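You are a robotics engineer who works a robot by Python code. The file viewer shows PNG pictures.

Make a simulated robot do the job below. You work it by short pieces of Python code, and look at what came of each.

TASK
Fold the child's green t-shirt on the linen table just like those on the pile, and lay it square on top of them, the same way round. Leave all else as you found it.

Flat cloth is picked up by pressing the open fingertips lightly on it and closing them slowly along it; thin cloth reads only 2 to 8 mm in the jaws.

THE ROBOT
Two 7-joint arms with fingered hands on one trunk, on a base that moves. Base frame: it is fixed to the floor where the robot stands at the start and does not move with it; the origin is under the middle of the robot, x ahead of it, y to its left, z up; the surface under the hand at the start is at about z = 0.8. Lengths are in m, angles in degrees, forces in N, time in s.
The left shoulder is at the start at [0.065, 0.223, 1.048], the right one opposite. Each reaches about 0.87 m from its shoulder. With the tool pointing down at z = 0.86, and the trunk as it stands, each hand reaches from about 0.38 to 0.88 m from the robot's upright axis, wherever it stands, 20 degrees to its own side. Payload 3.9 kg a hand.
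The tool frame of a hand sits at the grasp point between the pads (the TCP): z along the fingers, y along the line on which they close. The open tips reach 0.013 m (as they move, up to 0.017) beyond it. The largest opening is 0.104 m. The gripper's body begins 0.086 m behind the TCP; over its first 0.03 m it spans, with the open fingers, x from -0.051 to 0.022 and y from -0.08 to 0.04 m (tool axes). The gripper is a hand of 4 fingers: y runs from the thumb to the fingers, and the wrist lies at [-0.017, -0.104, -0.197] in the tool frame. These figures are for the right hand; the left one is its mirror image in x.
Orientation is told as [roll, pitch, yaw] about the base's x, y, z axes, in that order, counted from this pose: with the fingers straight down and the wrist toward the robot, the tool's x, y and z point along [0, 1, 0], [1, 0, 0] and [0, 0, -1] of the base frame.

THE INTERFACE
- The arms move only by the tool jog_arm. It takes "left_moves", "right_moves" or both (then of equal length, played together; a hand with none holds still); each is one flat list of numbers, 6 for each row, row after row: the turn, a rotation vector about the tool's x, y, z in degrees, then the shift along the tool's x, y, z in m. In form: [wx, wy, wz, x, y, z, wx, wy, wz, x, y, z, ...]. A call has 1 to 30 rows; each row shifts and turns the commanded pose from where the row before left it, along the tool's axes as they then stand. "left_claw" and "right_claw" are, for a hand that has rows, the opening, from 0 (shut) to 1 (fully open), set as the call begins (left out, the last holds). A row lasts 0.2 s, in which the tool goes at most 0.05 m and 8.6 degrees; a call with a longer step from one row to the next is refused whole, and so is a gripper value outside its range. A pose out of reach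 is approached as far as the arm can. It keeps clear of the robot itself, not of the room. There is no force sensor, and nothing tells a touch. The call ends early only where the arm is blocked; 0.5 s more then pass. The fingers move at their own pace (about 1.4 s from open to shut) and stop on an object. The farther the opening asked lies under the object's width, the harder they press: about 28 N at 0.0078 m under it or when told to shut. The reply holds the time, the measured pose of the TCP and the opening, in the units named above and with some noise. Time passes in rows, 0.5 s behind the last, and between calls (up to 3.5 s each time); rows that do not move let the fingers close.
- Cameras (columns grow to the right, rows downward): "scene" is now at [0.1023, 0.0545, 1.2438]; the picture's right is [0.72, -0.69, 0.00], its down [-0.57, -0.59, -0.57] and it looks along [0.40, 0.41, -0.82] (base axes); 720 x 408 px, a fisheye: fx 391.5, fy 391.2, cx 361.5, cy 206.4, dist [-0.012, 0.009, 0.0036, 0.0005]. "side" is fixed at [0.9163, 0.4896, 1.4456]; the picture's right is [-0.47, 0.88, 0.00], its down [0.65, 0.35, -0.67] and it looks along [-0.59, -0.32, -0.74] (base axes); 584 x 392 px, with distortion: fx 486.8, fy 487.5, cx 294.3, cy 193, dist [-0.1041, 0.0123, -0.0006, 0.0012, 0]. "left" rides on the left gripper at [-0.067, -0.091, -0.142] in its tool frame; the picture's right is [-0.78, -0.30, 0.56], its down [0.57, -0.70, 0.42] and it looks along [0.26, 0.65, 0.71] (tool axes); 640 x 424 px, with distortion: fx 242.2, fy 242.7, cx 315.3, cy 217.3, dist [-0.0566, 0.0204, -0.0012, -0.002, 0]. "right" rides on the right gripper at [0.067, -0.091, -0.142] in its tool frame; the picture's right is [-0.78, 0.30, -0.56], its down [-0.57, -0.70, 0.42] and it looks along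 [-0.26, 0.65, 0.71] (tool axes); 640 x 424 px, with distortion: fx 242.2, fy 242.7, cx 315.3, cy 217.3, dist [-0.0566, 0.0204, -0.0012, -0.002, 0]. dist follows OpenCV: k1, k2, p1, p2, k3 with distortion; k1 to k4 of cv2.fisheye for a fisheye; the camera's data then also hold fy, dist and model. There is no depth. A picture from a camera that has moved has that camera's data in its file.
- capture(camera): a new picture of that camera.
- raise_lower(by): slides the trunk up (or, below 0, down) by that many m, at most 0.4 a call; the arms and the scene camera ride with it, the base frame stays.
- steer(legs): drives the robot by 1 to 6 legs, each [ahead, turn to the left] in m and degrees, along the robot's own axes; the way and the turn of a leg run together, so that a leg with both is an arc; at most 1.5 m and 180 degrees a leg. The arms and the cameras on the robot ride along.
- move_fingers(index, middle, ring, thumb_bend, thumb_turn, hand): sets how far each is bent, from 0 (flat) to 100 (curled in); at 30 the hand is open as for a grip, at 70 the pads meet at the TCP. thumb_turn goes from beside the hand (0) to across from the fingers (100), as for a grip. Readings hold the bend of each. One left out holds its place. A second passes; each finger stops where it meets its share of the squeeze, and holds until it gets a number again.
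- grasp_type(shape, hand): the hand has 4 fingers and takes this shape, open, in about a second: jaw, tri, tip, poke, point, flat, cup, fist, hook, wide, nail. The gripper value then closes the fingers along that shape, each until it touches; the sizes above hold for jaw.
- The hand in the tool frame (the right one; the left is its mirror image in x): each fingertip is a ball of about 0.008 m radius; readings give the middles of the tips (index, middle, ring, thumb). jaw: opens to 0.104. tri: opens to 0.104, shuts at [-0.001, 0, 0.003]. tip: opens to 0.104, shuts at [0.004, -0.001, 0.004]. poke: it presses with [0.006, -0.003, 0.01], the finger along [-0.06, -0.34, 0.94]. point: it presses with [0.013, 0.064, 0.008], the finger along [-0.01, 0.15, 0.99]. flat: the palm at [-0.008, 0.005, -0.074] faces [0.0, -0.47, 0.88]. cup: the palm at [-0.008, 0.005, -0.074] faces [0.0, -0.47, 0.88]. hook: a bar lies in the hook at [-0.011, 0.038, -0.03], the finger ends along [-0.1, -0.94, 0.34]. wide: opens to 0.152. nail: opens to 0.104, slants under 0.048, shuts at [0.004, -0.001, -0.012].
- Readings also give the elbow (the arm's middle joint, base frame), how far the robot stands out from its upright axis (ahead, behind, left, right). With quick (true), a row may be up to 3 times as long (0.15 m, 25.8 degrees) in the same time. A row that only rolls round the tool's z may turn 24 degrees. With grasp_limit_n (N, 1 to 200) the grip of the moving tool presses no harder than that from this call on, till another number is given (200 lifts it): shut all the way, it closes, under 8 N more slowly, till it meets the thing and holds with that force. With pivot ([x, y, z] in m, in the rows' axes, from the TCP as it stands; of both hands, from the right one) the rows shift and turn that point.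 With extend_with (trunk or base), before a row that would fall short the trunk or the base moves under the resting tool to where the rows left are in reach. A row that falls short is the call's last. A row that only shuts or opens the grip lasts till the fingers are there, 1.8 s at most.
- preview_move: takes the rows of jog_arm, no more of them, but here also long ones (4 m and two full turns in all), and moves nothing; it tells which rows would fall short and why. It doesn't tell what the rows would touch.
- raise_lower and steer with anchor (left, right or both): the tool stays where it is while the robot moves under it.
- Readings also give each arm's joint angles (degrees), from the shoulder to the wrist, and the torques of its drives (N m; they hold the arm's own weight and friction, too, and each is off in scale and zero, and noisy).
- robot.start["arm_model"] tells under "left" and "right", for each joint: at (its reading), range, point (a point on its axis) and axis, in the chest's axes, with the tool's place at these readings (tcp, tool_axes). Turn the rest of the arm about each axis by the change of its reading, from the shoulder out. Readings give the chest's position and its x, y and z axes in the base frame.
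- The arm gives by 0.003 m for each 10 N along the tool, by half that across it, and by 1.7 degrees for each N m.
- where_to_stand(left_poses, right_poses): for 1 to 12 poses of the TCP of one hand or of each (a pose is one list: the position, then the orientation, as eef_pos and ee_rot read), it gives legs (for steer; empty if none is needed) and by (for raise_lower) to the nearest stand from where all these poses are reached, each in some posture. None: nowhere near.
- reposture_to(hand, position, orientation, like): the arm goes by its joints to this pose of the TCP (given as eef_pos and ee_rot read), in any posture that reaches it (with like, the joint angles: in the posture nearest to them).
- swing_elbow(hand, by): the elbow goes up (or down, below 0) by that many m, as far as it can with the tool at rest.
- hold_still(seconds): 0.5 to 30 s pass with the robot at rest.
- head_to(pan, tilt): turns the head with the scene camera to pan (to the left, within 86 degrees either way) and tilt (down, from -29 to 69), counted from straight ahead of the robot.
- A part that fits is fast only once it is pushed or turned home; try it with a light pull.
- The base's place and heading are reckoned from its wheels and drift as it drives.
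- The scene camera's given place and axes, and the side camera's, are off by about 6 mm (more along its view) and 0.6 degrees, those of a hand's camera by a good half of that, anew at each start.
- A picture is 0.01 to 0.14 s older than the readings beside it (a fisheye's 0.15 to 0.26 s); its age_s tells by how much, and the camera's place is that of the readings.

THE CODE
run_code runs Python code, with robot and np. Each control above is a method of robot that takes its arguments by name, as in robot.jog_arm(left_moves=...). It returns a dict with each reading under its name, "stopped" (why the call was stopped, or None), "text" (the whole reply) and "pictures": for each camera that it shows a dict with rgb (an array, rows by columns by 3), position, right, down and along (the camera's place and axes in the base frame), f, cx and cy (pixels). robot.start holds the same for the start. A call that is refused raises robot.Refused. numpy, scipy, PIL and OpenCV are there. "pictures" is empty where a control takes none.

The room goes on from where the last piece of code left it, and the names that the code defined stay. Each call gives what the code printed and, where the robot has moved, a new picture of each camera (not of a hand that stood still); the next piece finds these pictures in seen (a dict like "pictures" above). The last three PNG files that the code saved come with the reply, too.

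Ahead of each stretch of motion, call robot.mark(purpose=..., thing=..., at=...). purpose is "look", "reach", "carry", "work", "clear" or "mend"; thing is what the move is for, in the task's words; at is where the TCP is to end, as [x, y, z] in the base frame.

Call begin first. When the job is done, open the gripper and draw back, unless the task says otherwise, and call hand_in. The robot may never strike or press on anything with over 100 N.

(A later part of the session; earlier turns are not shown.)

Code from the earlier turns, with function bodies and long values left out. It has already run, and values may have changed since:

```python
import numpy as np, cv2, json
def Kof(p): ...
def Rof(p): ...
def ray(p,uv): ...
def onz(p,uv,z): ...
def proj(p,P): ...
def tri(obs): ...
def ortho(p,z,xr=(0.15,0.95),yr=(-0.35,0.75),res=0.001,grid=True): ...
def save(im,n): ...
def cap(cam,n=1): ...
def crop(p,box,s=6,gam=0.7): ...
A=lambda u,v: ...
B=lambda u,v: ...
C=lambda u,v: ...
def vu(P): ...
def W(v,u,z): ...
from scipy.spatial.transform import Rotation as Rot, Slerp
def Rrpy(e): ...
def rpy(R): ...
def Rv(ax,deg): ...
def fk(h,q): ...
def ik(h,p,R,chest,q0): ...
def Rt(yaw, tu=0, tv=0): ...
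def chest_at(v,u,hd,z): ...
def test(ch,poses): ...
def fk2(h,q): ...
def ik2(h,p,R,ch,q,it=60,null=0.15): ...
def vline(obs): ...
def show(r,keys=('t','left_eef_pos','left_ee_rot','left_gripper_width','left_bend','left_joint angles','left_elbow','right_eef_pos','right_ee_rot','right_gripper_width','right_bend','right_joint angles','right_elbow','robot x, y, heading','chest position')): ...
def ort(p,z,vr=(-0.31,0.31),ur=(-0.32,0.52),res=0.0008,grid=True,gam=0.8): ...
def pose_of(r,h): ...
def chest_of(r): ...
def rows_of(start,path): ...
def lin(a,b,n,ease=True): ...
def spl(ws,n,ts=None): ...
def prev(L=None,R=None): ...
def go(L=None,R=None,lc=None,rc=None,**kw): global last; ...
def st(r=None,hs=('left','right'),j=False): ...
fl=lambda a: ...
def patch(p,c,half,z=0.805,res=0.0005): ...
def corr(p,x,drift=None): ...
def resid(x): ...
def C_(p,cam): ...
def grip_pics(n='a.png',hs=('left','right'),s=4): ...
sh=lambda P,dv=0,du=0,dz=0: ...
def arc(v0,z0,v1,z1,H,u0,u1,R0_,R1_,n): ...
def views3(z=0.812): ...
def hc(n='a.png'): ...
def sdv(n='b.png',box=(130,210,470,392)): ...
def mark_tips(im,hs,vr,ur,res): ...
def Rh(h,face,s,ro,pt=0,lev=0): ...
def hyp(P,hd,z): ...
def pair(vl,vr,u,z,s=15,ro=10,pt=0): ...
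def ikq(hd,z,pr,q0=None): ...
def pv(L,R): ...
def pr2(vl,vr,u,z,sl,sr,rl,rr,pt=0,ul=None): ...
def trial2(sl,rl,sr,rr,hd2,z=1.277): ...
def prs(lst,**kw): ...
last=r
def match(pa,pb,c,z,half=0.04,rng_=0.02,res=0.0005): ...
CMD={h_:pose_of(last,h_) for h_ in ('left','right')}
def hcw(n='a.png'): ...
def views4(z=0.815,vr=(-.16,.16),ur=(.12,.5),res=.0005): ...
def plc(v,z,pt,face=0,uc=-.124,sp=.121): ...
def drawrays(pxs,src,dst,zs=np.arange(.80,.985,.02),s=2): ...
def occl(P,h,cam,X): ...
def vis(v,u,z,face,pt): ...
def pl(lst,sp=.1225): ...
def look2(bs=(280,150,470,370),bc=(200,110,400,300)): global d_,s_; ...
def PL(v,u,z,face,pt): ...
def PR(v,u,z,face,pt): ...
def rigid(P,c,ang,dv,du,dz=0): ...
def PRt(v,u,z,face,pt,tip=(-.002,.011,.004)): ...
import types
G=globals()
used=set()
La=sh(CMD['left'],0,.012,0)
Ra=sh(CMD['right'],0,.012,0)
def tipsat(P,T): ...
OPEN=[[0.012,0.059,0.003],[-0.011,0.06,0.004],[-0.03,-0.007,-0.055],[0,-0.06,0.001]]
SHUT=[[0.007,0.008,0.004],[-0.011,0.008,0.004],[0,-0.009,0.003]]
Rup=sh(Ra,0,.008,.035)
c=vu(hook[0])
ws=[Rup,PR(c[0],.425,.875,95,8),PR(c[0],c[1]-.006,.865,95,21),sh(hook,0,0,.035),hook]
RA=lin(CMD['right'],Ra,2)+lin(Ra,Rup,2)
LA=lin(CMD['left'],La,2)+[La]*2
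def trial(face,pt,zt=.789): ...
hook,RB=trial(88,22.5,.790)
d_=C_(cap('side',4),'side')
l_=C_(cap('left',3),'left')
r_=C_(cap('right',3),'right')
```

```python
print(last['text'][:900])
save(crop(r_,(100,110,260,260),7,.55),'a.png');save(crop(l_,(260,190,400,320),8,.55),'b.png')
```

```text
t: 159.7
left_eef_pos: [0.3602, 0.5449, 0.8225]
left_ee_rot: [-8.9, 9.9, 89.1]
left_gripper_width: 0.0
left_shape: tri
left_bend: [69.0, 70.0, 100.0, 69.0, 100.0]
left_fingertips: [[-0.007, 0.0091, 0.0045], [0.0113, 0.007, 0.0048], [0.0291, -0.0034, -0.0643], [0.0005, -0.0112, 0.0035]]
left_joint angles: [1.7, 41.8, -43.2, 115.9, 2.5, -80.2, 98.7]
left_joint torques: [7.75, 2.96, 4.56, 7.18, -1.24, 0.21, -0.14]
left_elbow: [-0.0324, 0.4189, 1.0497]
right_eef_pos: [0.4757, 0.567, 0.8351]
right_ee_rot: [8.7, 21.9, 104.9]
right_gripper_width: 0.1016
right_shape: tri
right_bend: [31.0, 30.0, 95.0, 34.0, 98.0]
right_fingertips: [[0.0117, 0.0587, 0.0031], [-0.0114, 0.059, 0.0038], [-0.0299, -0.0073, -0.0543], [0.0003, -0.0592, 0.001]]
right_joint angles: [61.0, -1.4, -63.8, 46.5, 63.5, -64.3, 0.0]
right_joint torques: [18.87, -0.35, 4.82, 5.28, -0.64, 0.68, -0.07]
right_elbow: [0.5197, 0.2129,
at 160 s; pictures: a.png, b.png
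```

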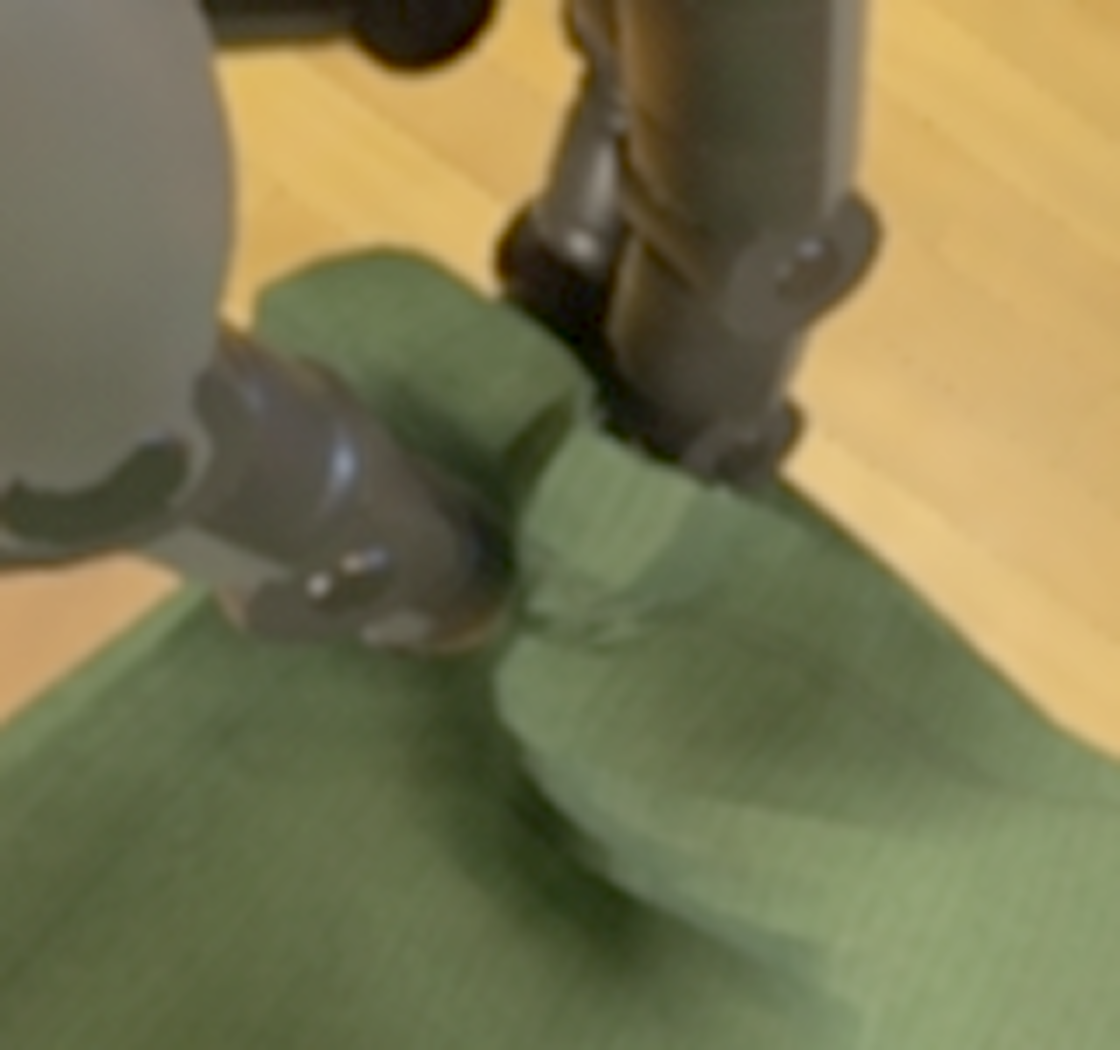

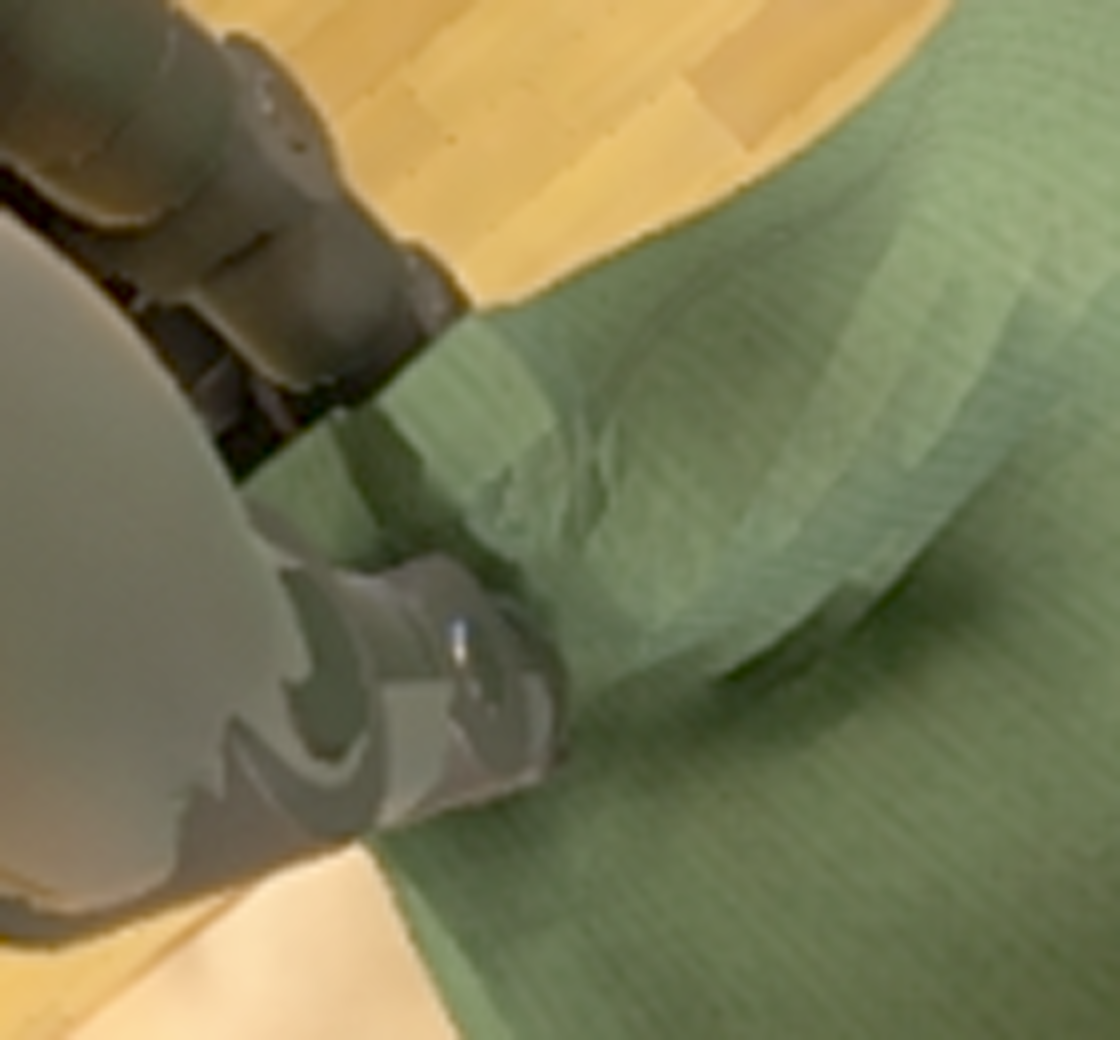

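```python
go(R=RB[9:])
st(hs=('right',))
last=robot.move_fingers(index=68,middle=68,hand='right')
st();hcw('a.png');d_=C_(cap('side',4),'side')
save(crop(d_,(400,230,570,345),8,0.55),'b.png')
```

```text
right vuz [-0.0663  0.4807  0.7979] err mm [-2.   1.  -0.2] rot err [0.2 0.2 0.1] w 0.1016 bend [31.0, 30.0, 95.0, 34.0, 98.0]
    tips [[-0.0834, 0.533, 0.7743], [-0.0607, 0.5338, 0.7702], [-0.0295, 0.4962, 0.8459], [-0.0614, 0.4243, 0.8204]]
left vuz [-0.1833  0.4769  0.8227] err mm [0.6 1.  0.7] rot err [ 0.3 -0.3  0. ] w 0.0 bend [69.0, 70.0, 100.0, 69.0, 100.0]
    tips [[-0.1743, 0.4838, 0.8178], [-0.1925, 0.4845, 0.8151], [-0.2201, 0.4905, 0.8814], [-0.1853, 0.4655, 0.8211]]
right vuz [-0.0658  0.4804  0.798 ] err mm [-1.5  0.8 -0.1] rot err [0.2 0.1 0.1] w 0.0592 bend [65.0, 61.0, 95.0, 30.0, 97.0]
    tips [[-0.0761, 0.4901, 0.7903], [-0.0573, 0.4949, 0.785], [-0.0291, 0.496, 0.846], [-0.0609, 0.424, 0.8205]]
at 163 s; pictures: scene, right, side, a.png, b.png
```

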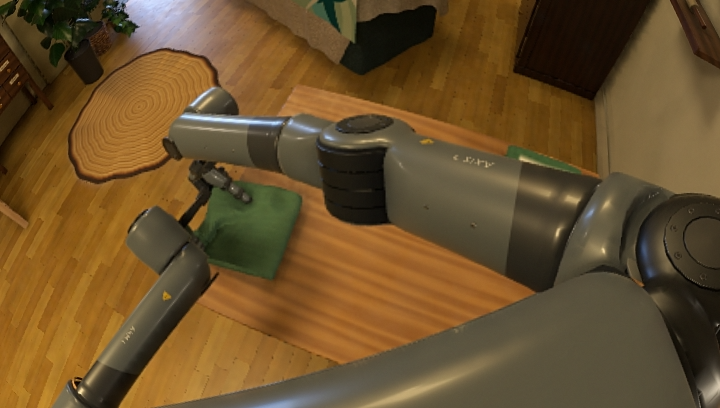

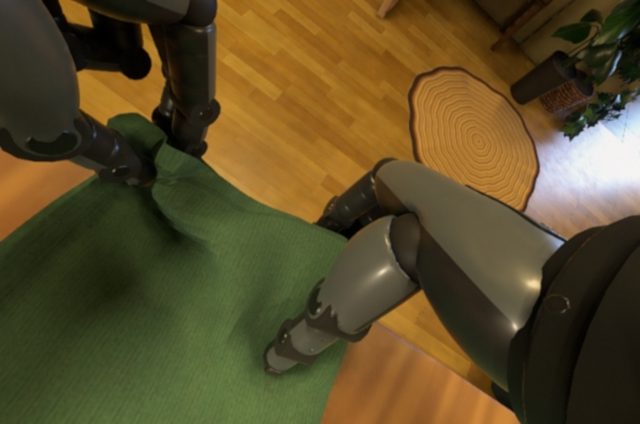

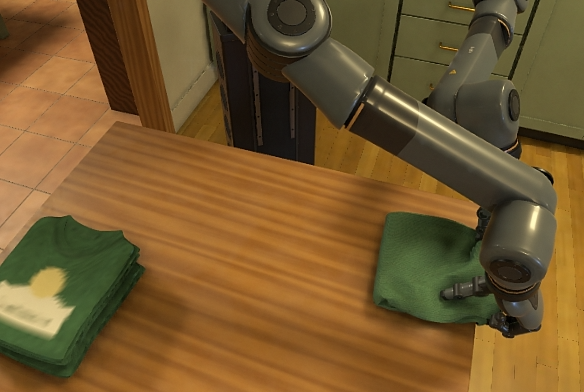

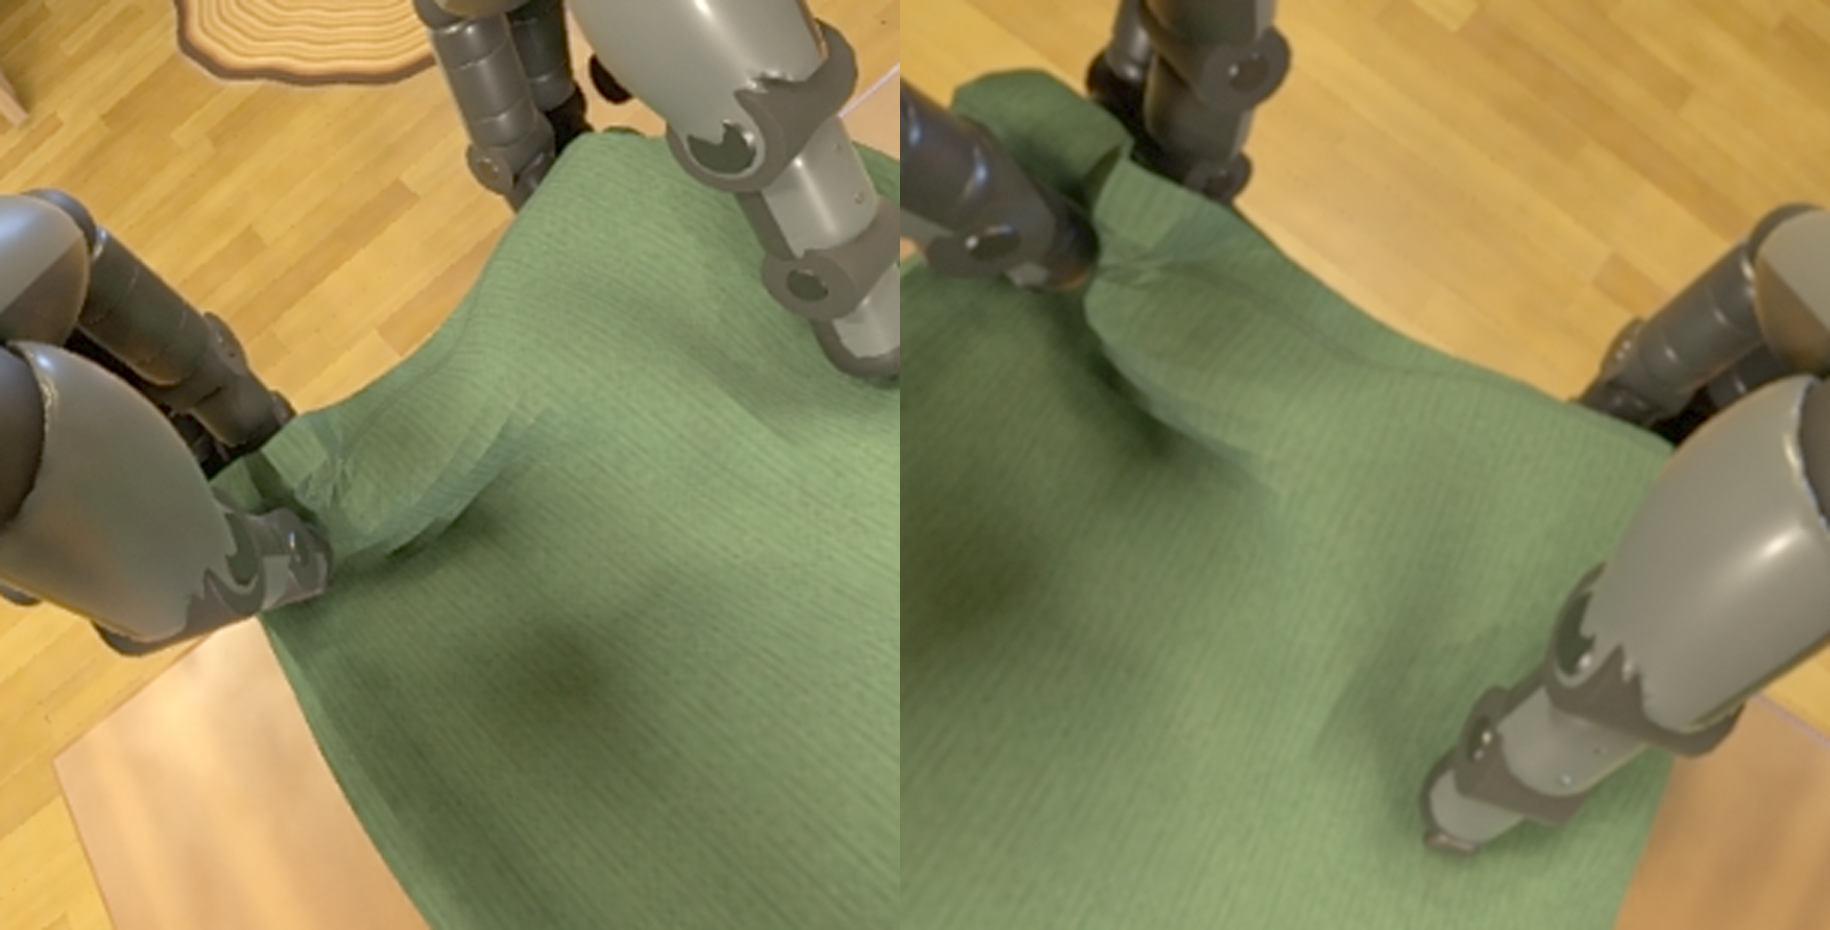

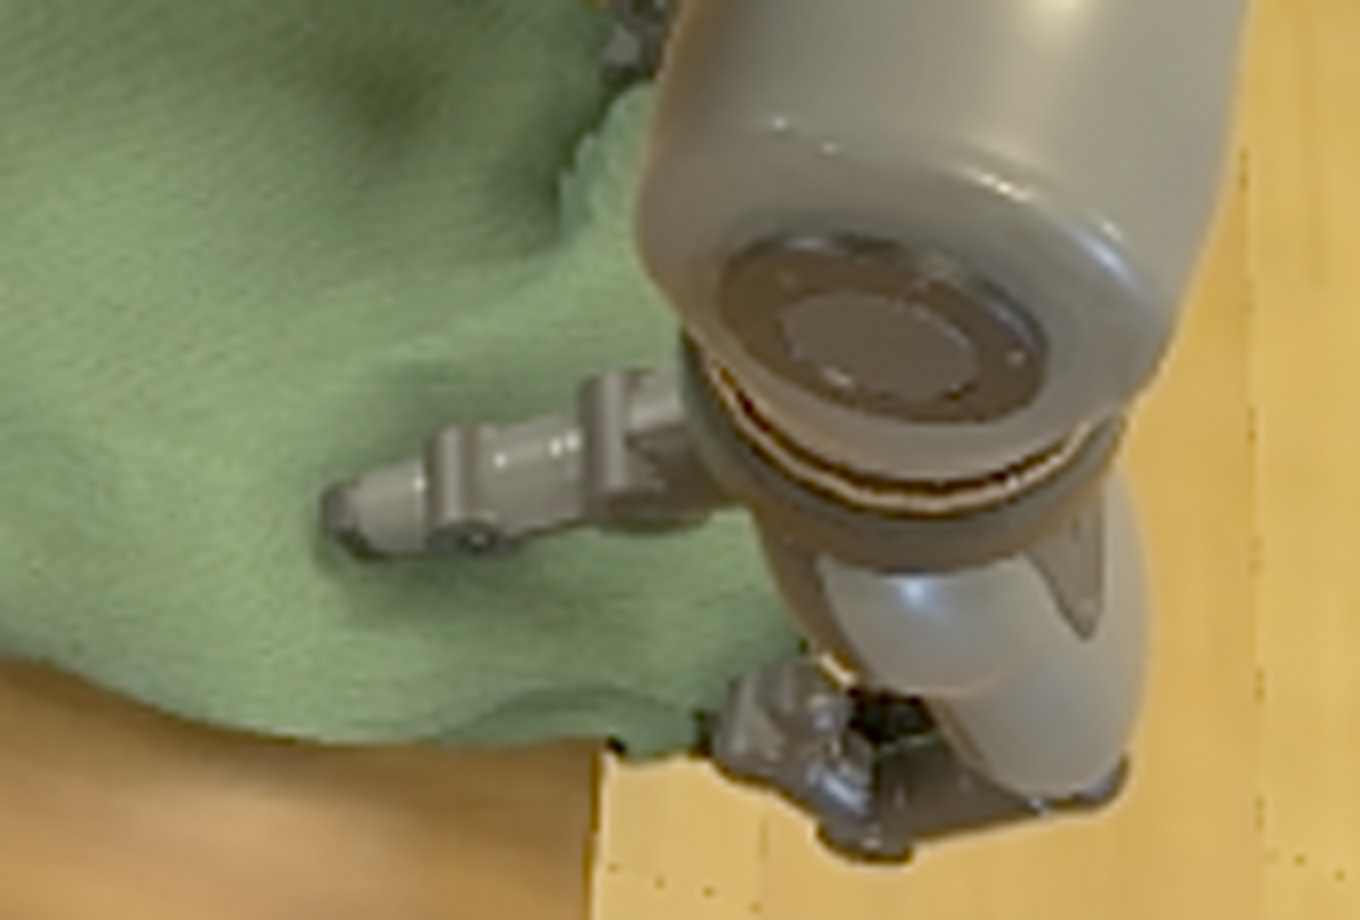

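```python
w1=PRt(-.063,.487,.811,88,22)
go(R=lin(CMD['right'],w1,3))
st(hs=('right',))
if last['right_bend'][0]>60:
    w2=PRt(-.063,.476,.832,89,19)
    go(R=lin(w1,w2,3))
st();hcw('a.png');d_=C_(cap('side',4),'side')
save(crop(d_,(400,230,570,345),8,0.55),'b.png')
```

```text
right vuz [-0.064   0.4779  0.8182] err mm [-0.4 -0.5 -0.8] rot err [ 0.1 -0.3  0.1] w 0.0554 bend [68.0, 68.0, 95.0, 35.0, 97.0]
    tips [[-0.0744, 0.4852, 0.8113], [-0.0547, 0.4866, 0.809], [-0.0277, 0.493, 0.8667], [-0.0603, 0.4234, 0.8393]]
left vuz [-0.1832  0.4769  0.8227] err mm [0.7 1.  0.7] rot err [ 0.3 -0.3  0. ] w 0.0 bend [69.0, 70.0, 100.0, 69.0, 100.0]
    tips [[-0.1742, 0.4838, 0.8178], [-0.1924, 0.4845, 0.8151], [-0.22, 0.4905, 0.8814], [-0.1852, 0.4655, 0.8211]]
right vuz [-0.0644  0.4676  0.8384] err mm [-1.1  0.6 -1.2] rot err [-0.3  0.1  0.2] w 0.055 bend [68.0, 68.0, 95.0, 35.0, 97.0]
    tips [[-0.075, 0.4752, 0.832], [-0.0553, 0.477, 0.8296], [-0.028, 0.4804, 0.8875], [-0.0595, 0.4114, 0.8552]]
at 165 s; pictures: scene, right, side, a.png, b.png
```

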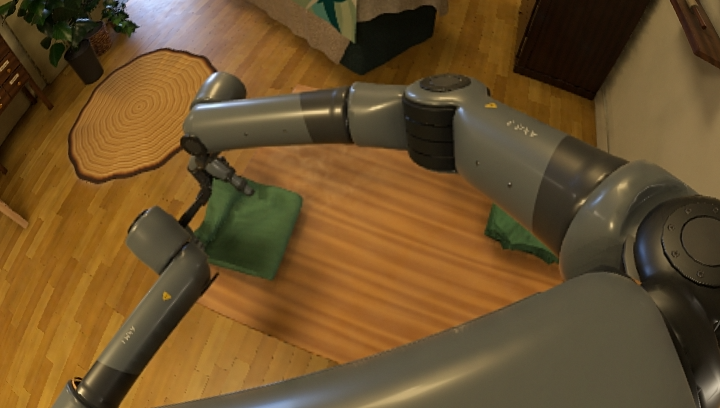

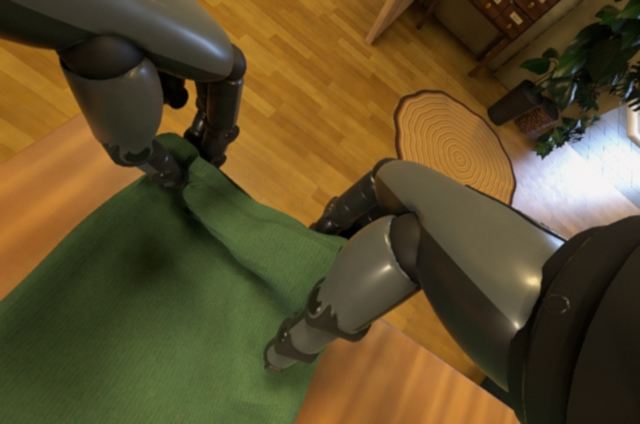

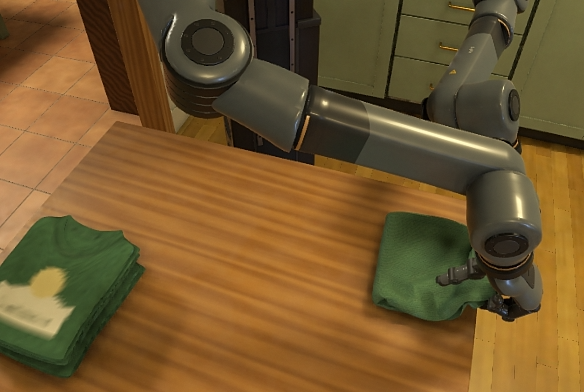

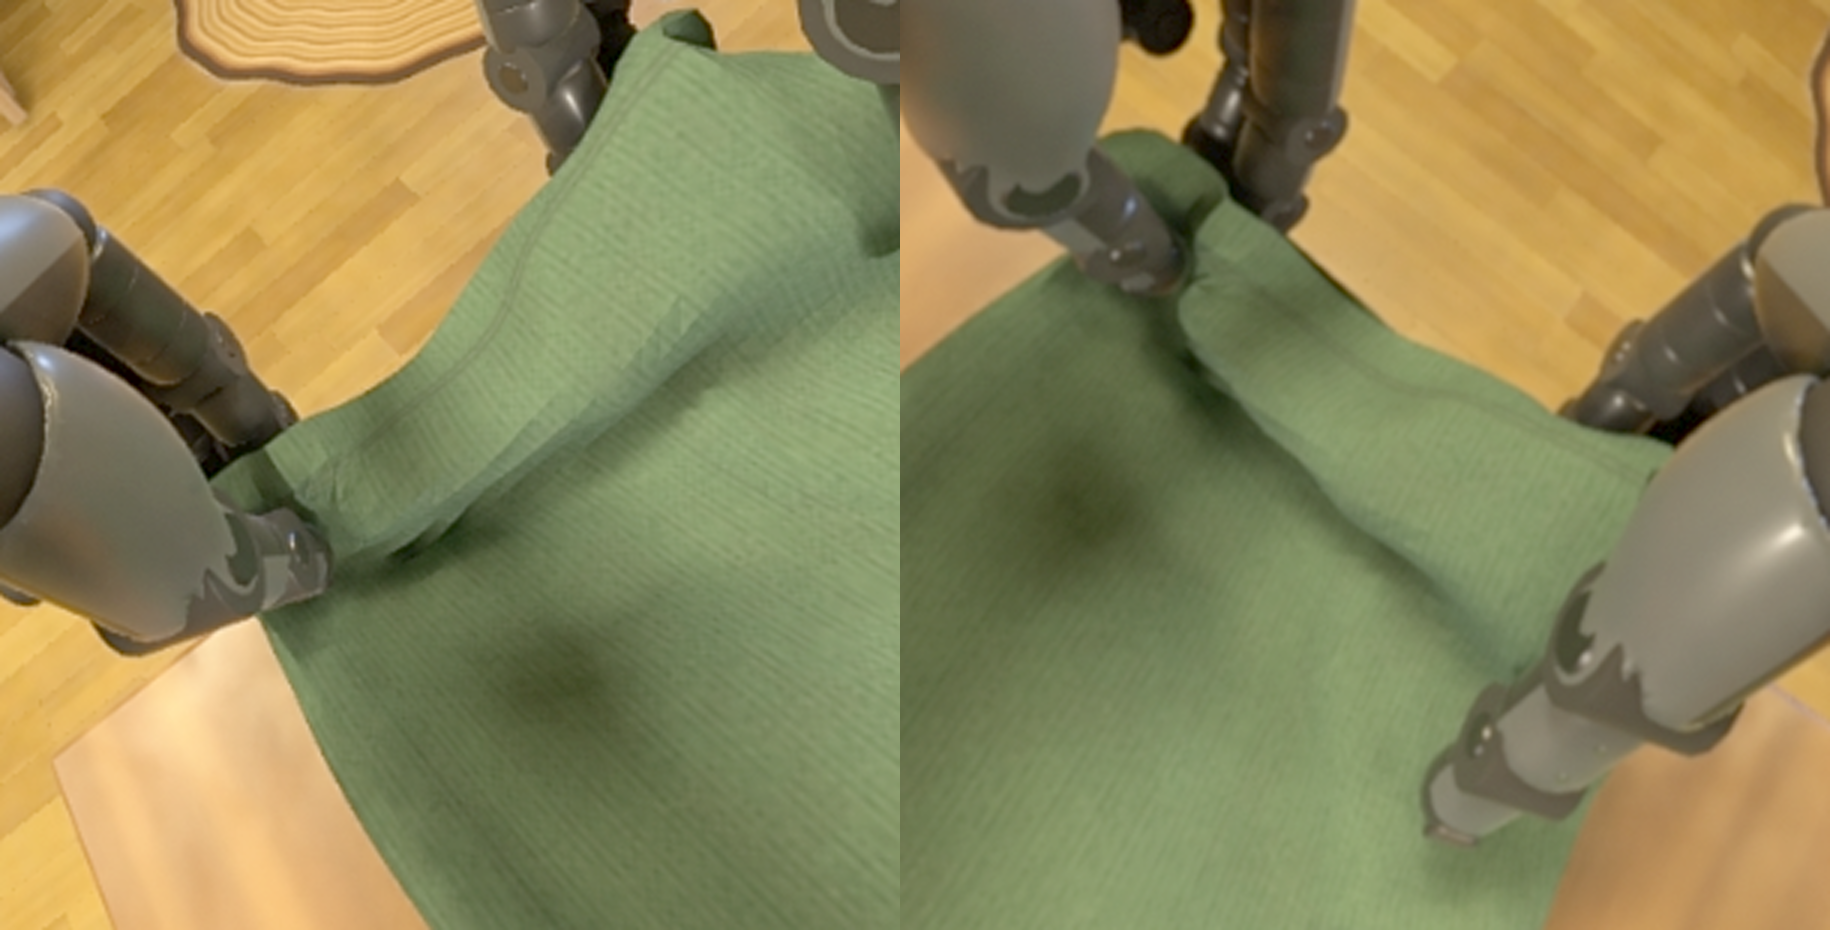

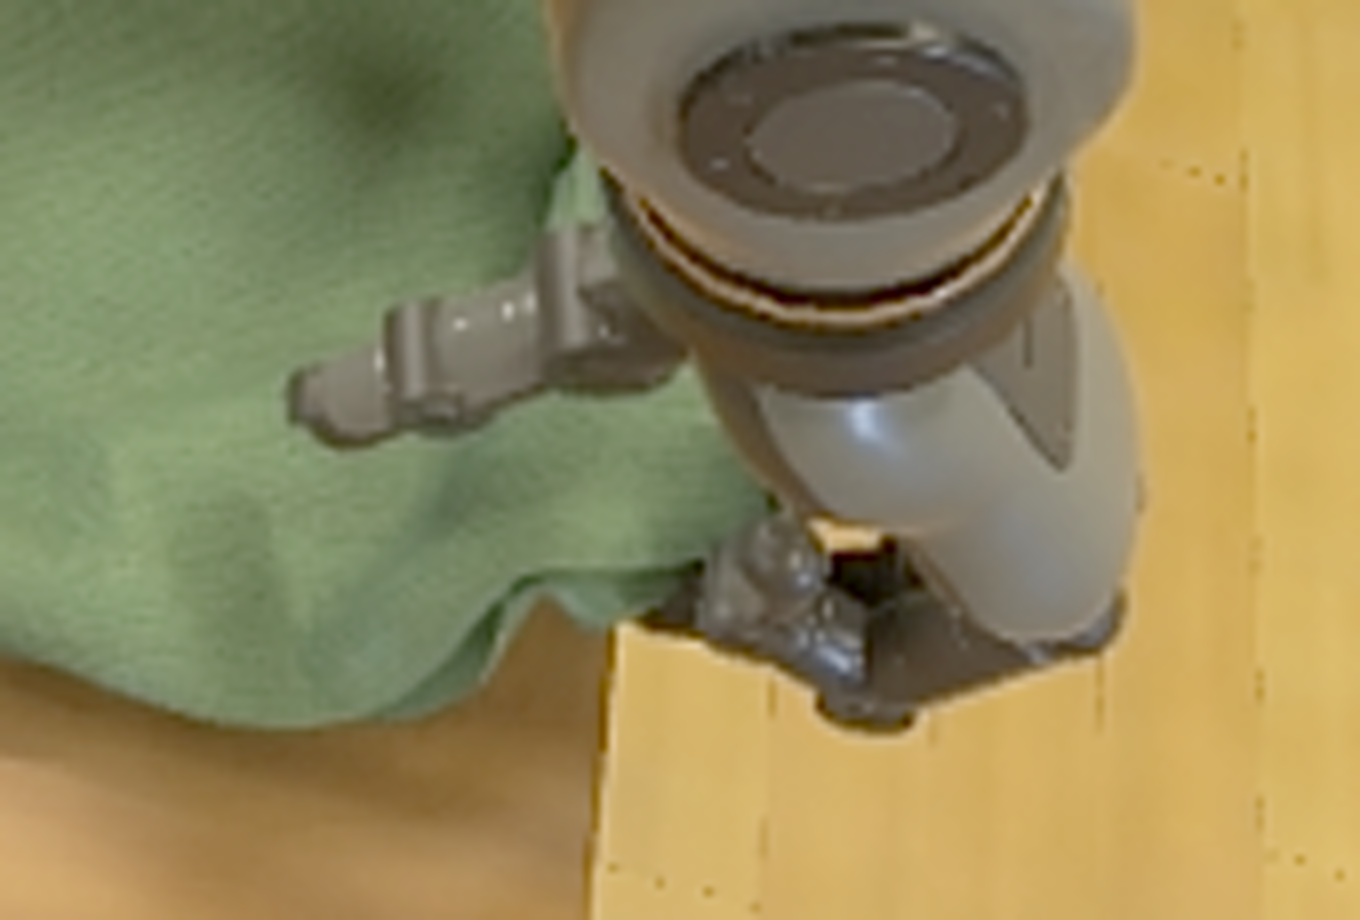

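```python
d_=C_(cap('side',8),'side');l_=C_(cap('left',3),'left');r_=C_(cap('right',3),'right');s_=C_(cap('scene',4),'scene')
box=(435,280,515,330);S=18
im=crop(d_,box,S,.5).copy();im2=im.copy()
p,Rm=pose_of(last,'right');tips=np.array(last['right_fingertips'])@Rm.T+p
for t in tips[:2]:
    q=(proj(d_,t)[0]-np.array(box[:2])+.5)*S;cv2.circle(im2,(int(q[0]),int(q[1])),int(.008*487/np.linalg.norm(t-d_['position'])*S),(255,0,0),2)
for z in (.80,.81,.82,.83,.84,.85):
    pts=(proj(d_,[W(-.042,u,z) for u in (.42,.44,.46,.48,.50)])-np.array(box[:2])+.5)*S
    for q in pts: cv2.circle(im2,(int(q[0]),int(q[1])),3,(0,0,255),-1)
    cv2.putText(im2,'%.2f'%z,(int(pts[0][0])-50,int(pts[0][1])),0,.5,(0,0,255),1)
save(im,'a.png');save(im2,'b.png');save(crop(l_,(370,60,530,190),8,.55),'c.png')
```

```text
at 165 s; pictures: a.png, b.png, c.png
```

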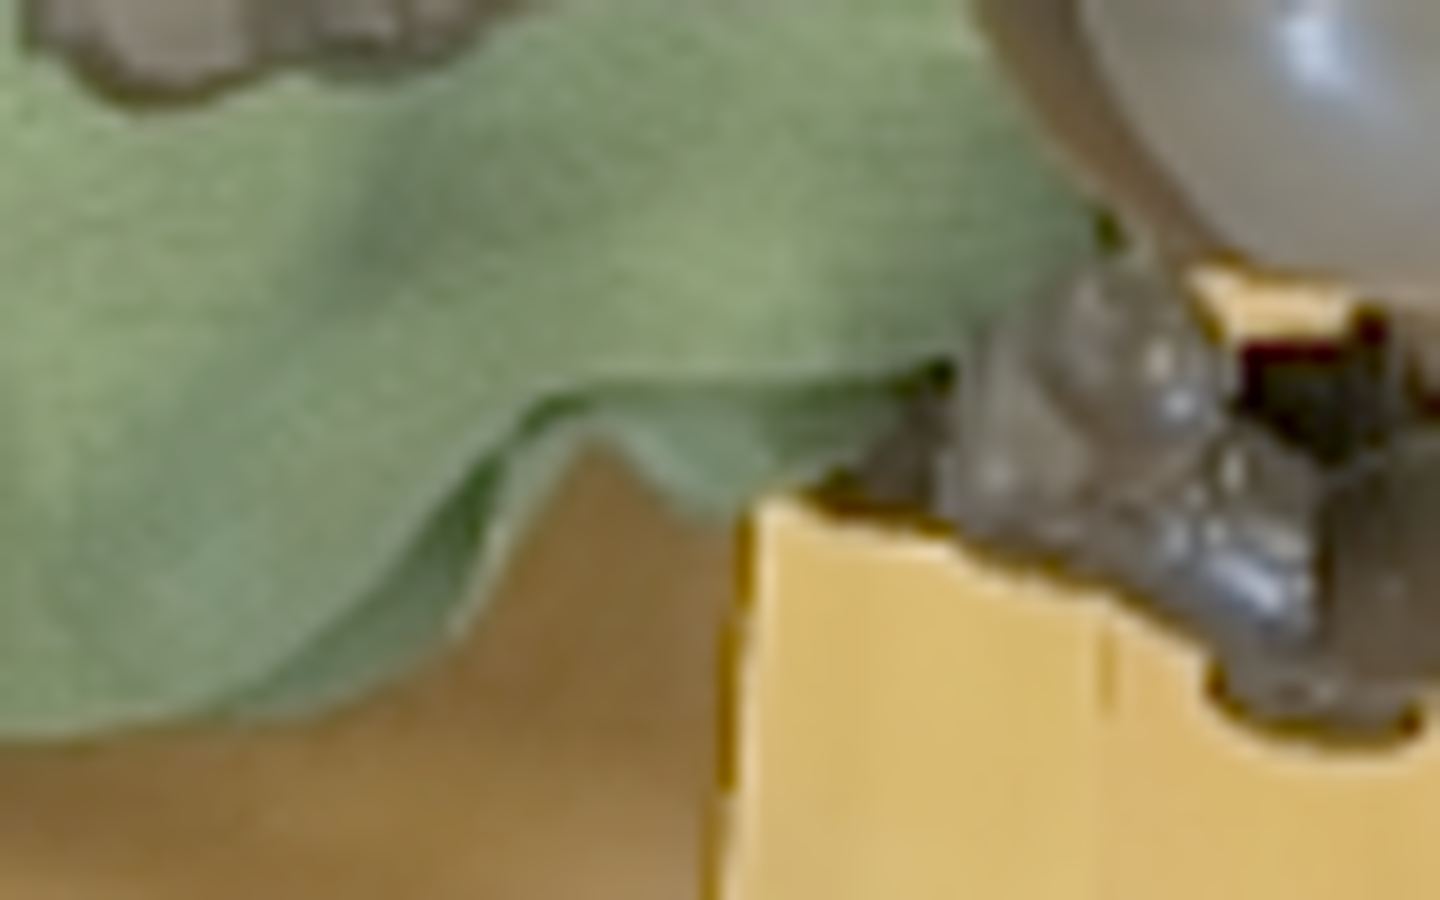

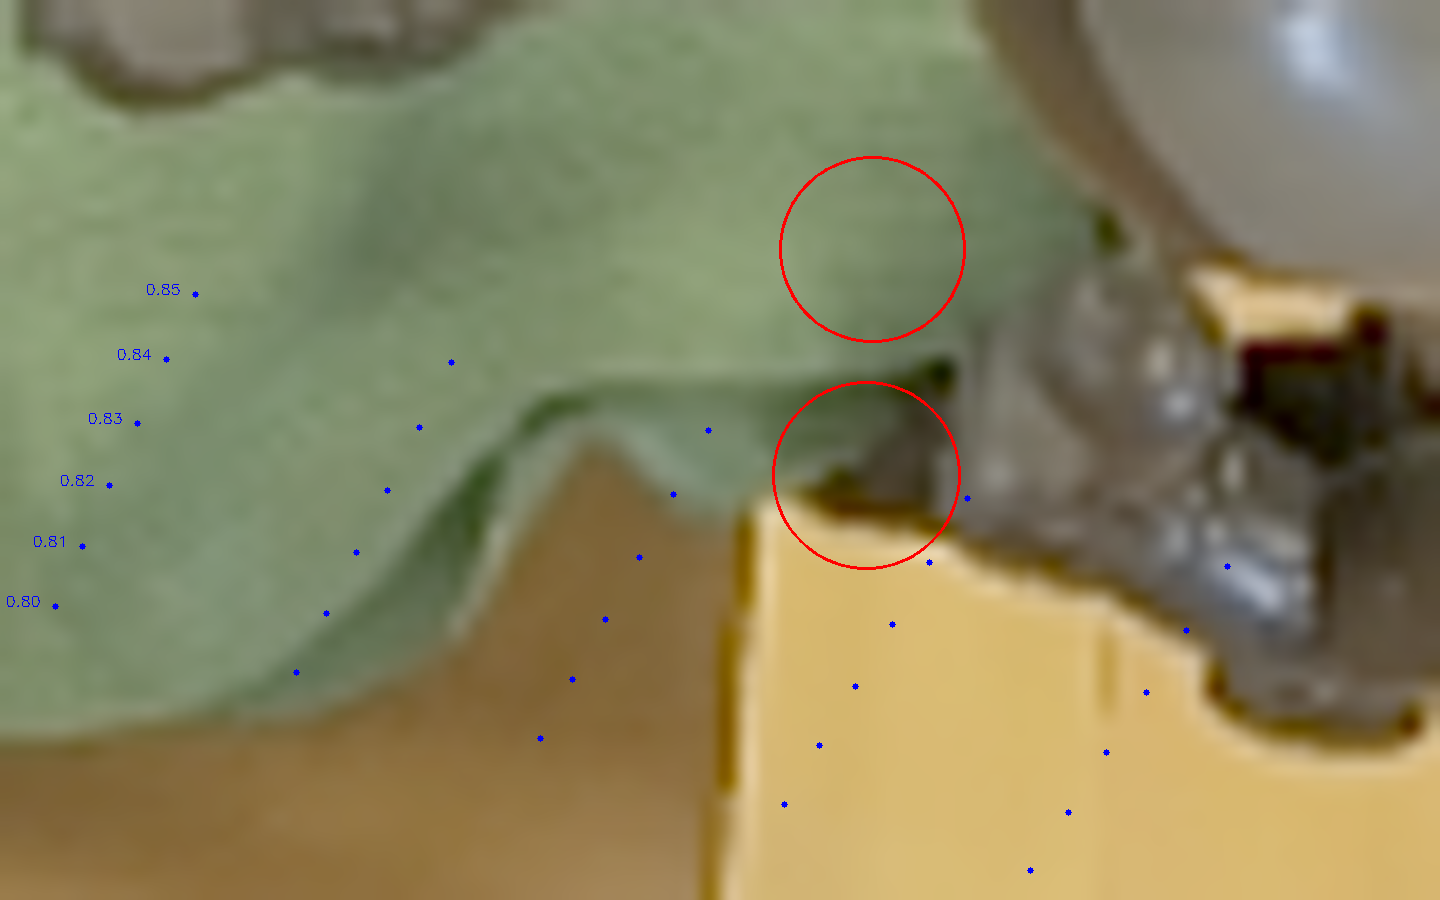

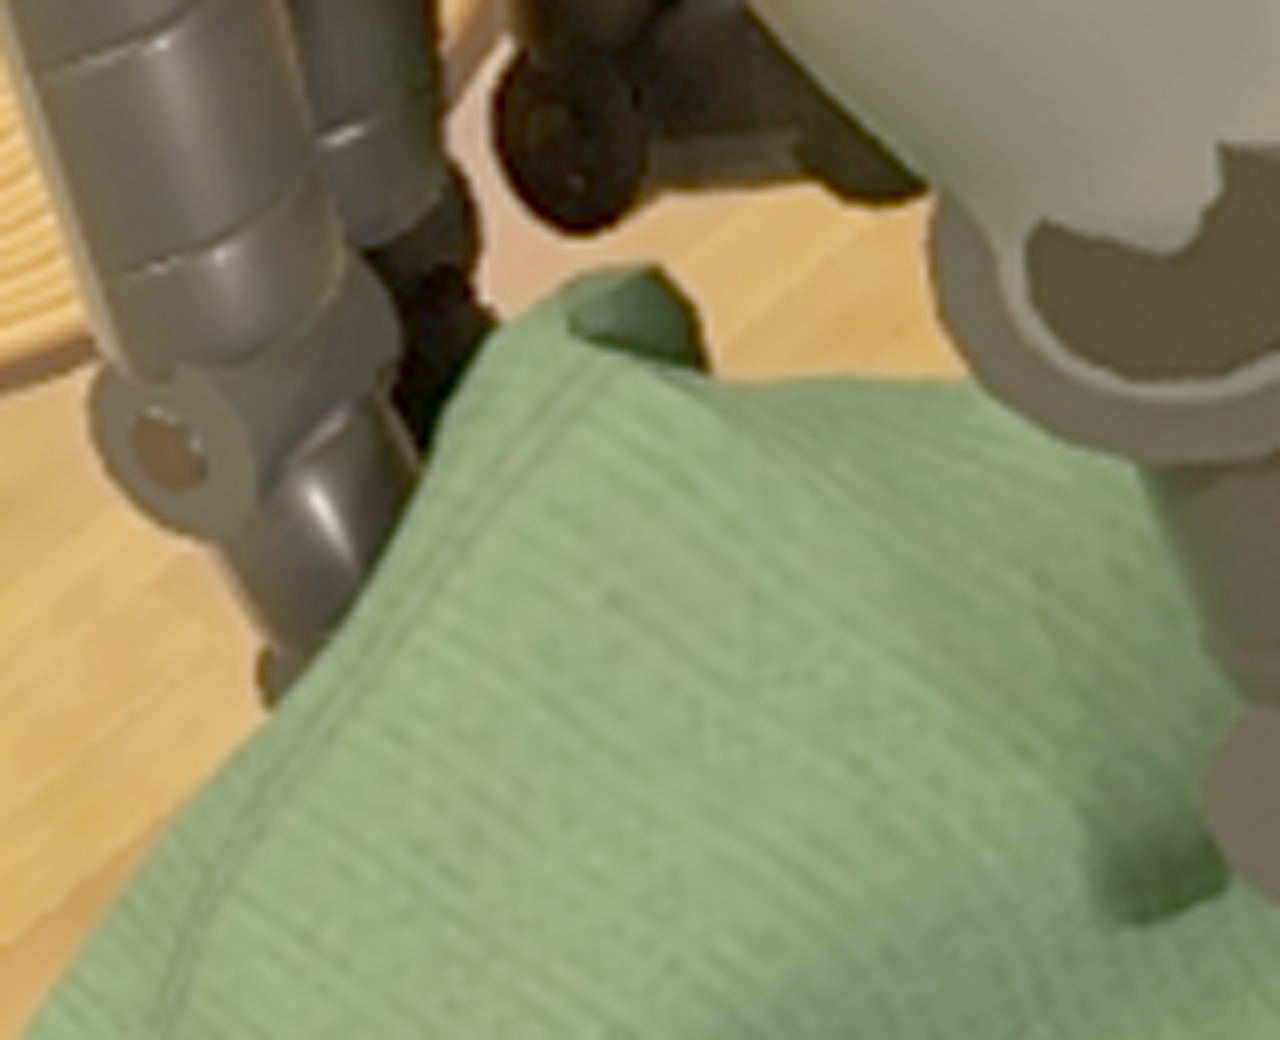

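```python
last=robot.move_fingers(index=71,middle=71,thumb_bend=80,hand='right')
st(hs=('right',))
```

```text
right vuz [-0.0644  0.4674  0.8383] err mm [-1.1  0.4 -1.3] rot err [-0.2  0.2  0.2] w 0.005 bend [65.0, 70.0, 95.0, 73.0, 96.0]
    tips [[-0.0741, 0.4762, 0.8313], [-0.0549, 0.4744, 0.8296], [-0.028, 0.4803, 0.8873], [-0.0713, 0.4587, 0.8393]]
at 166 s; pictures: scene, right, side
```

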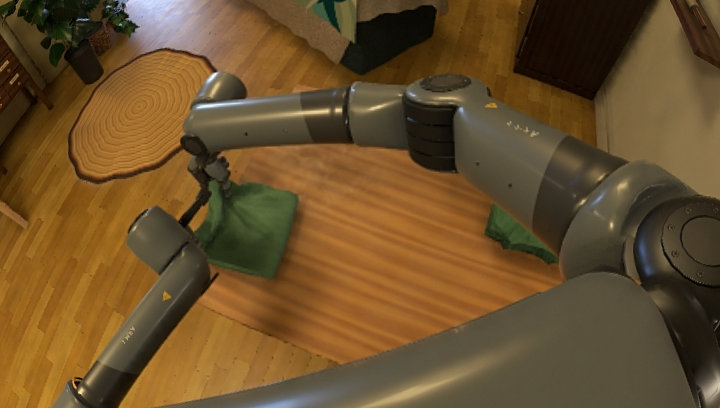

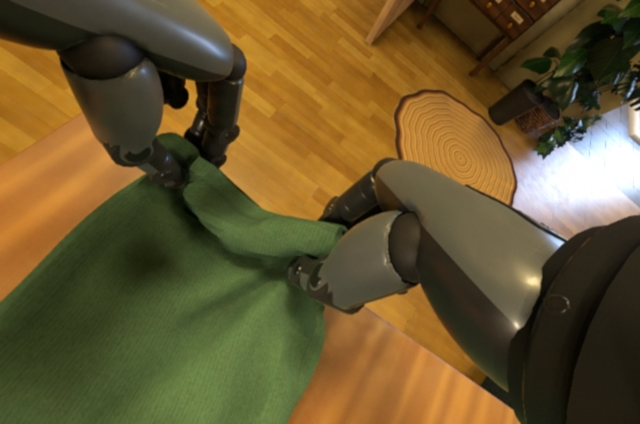

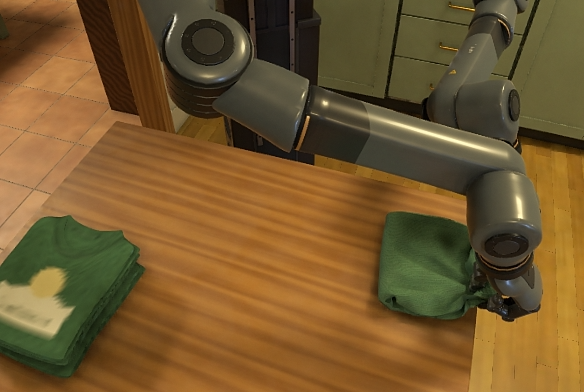

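```python
hcw('a.png');d_=C_(cap('side',4),'side')
save(crop(d_,(400,230,570,345),8,0.55),'b.png')
```

```text
at 166 s; pictures: a.png, b.png
```

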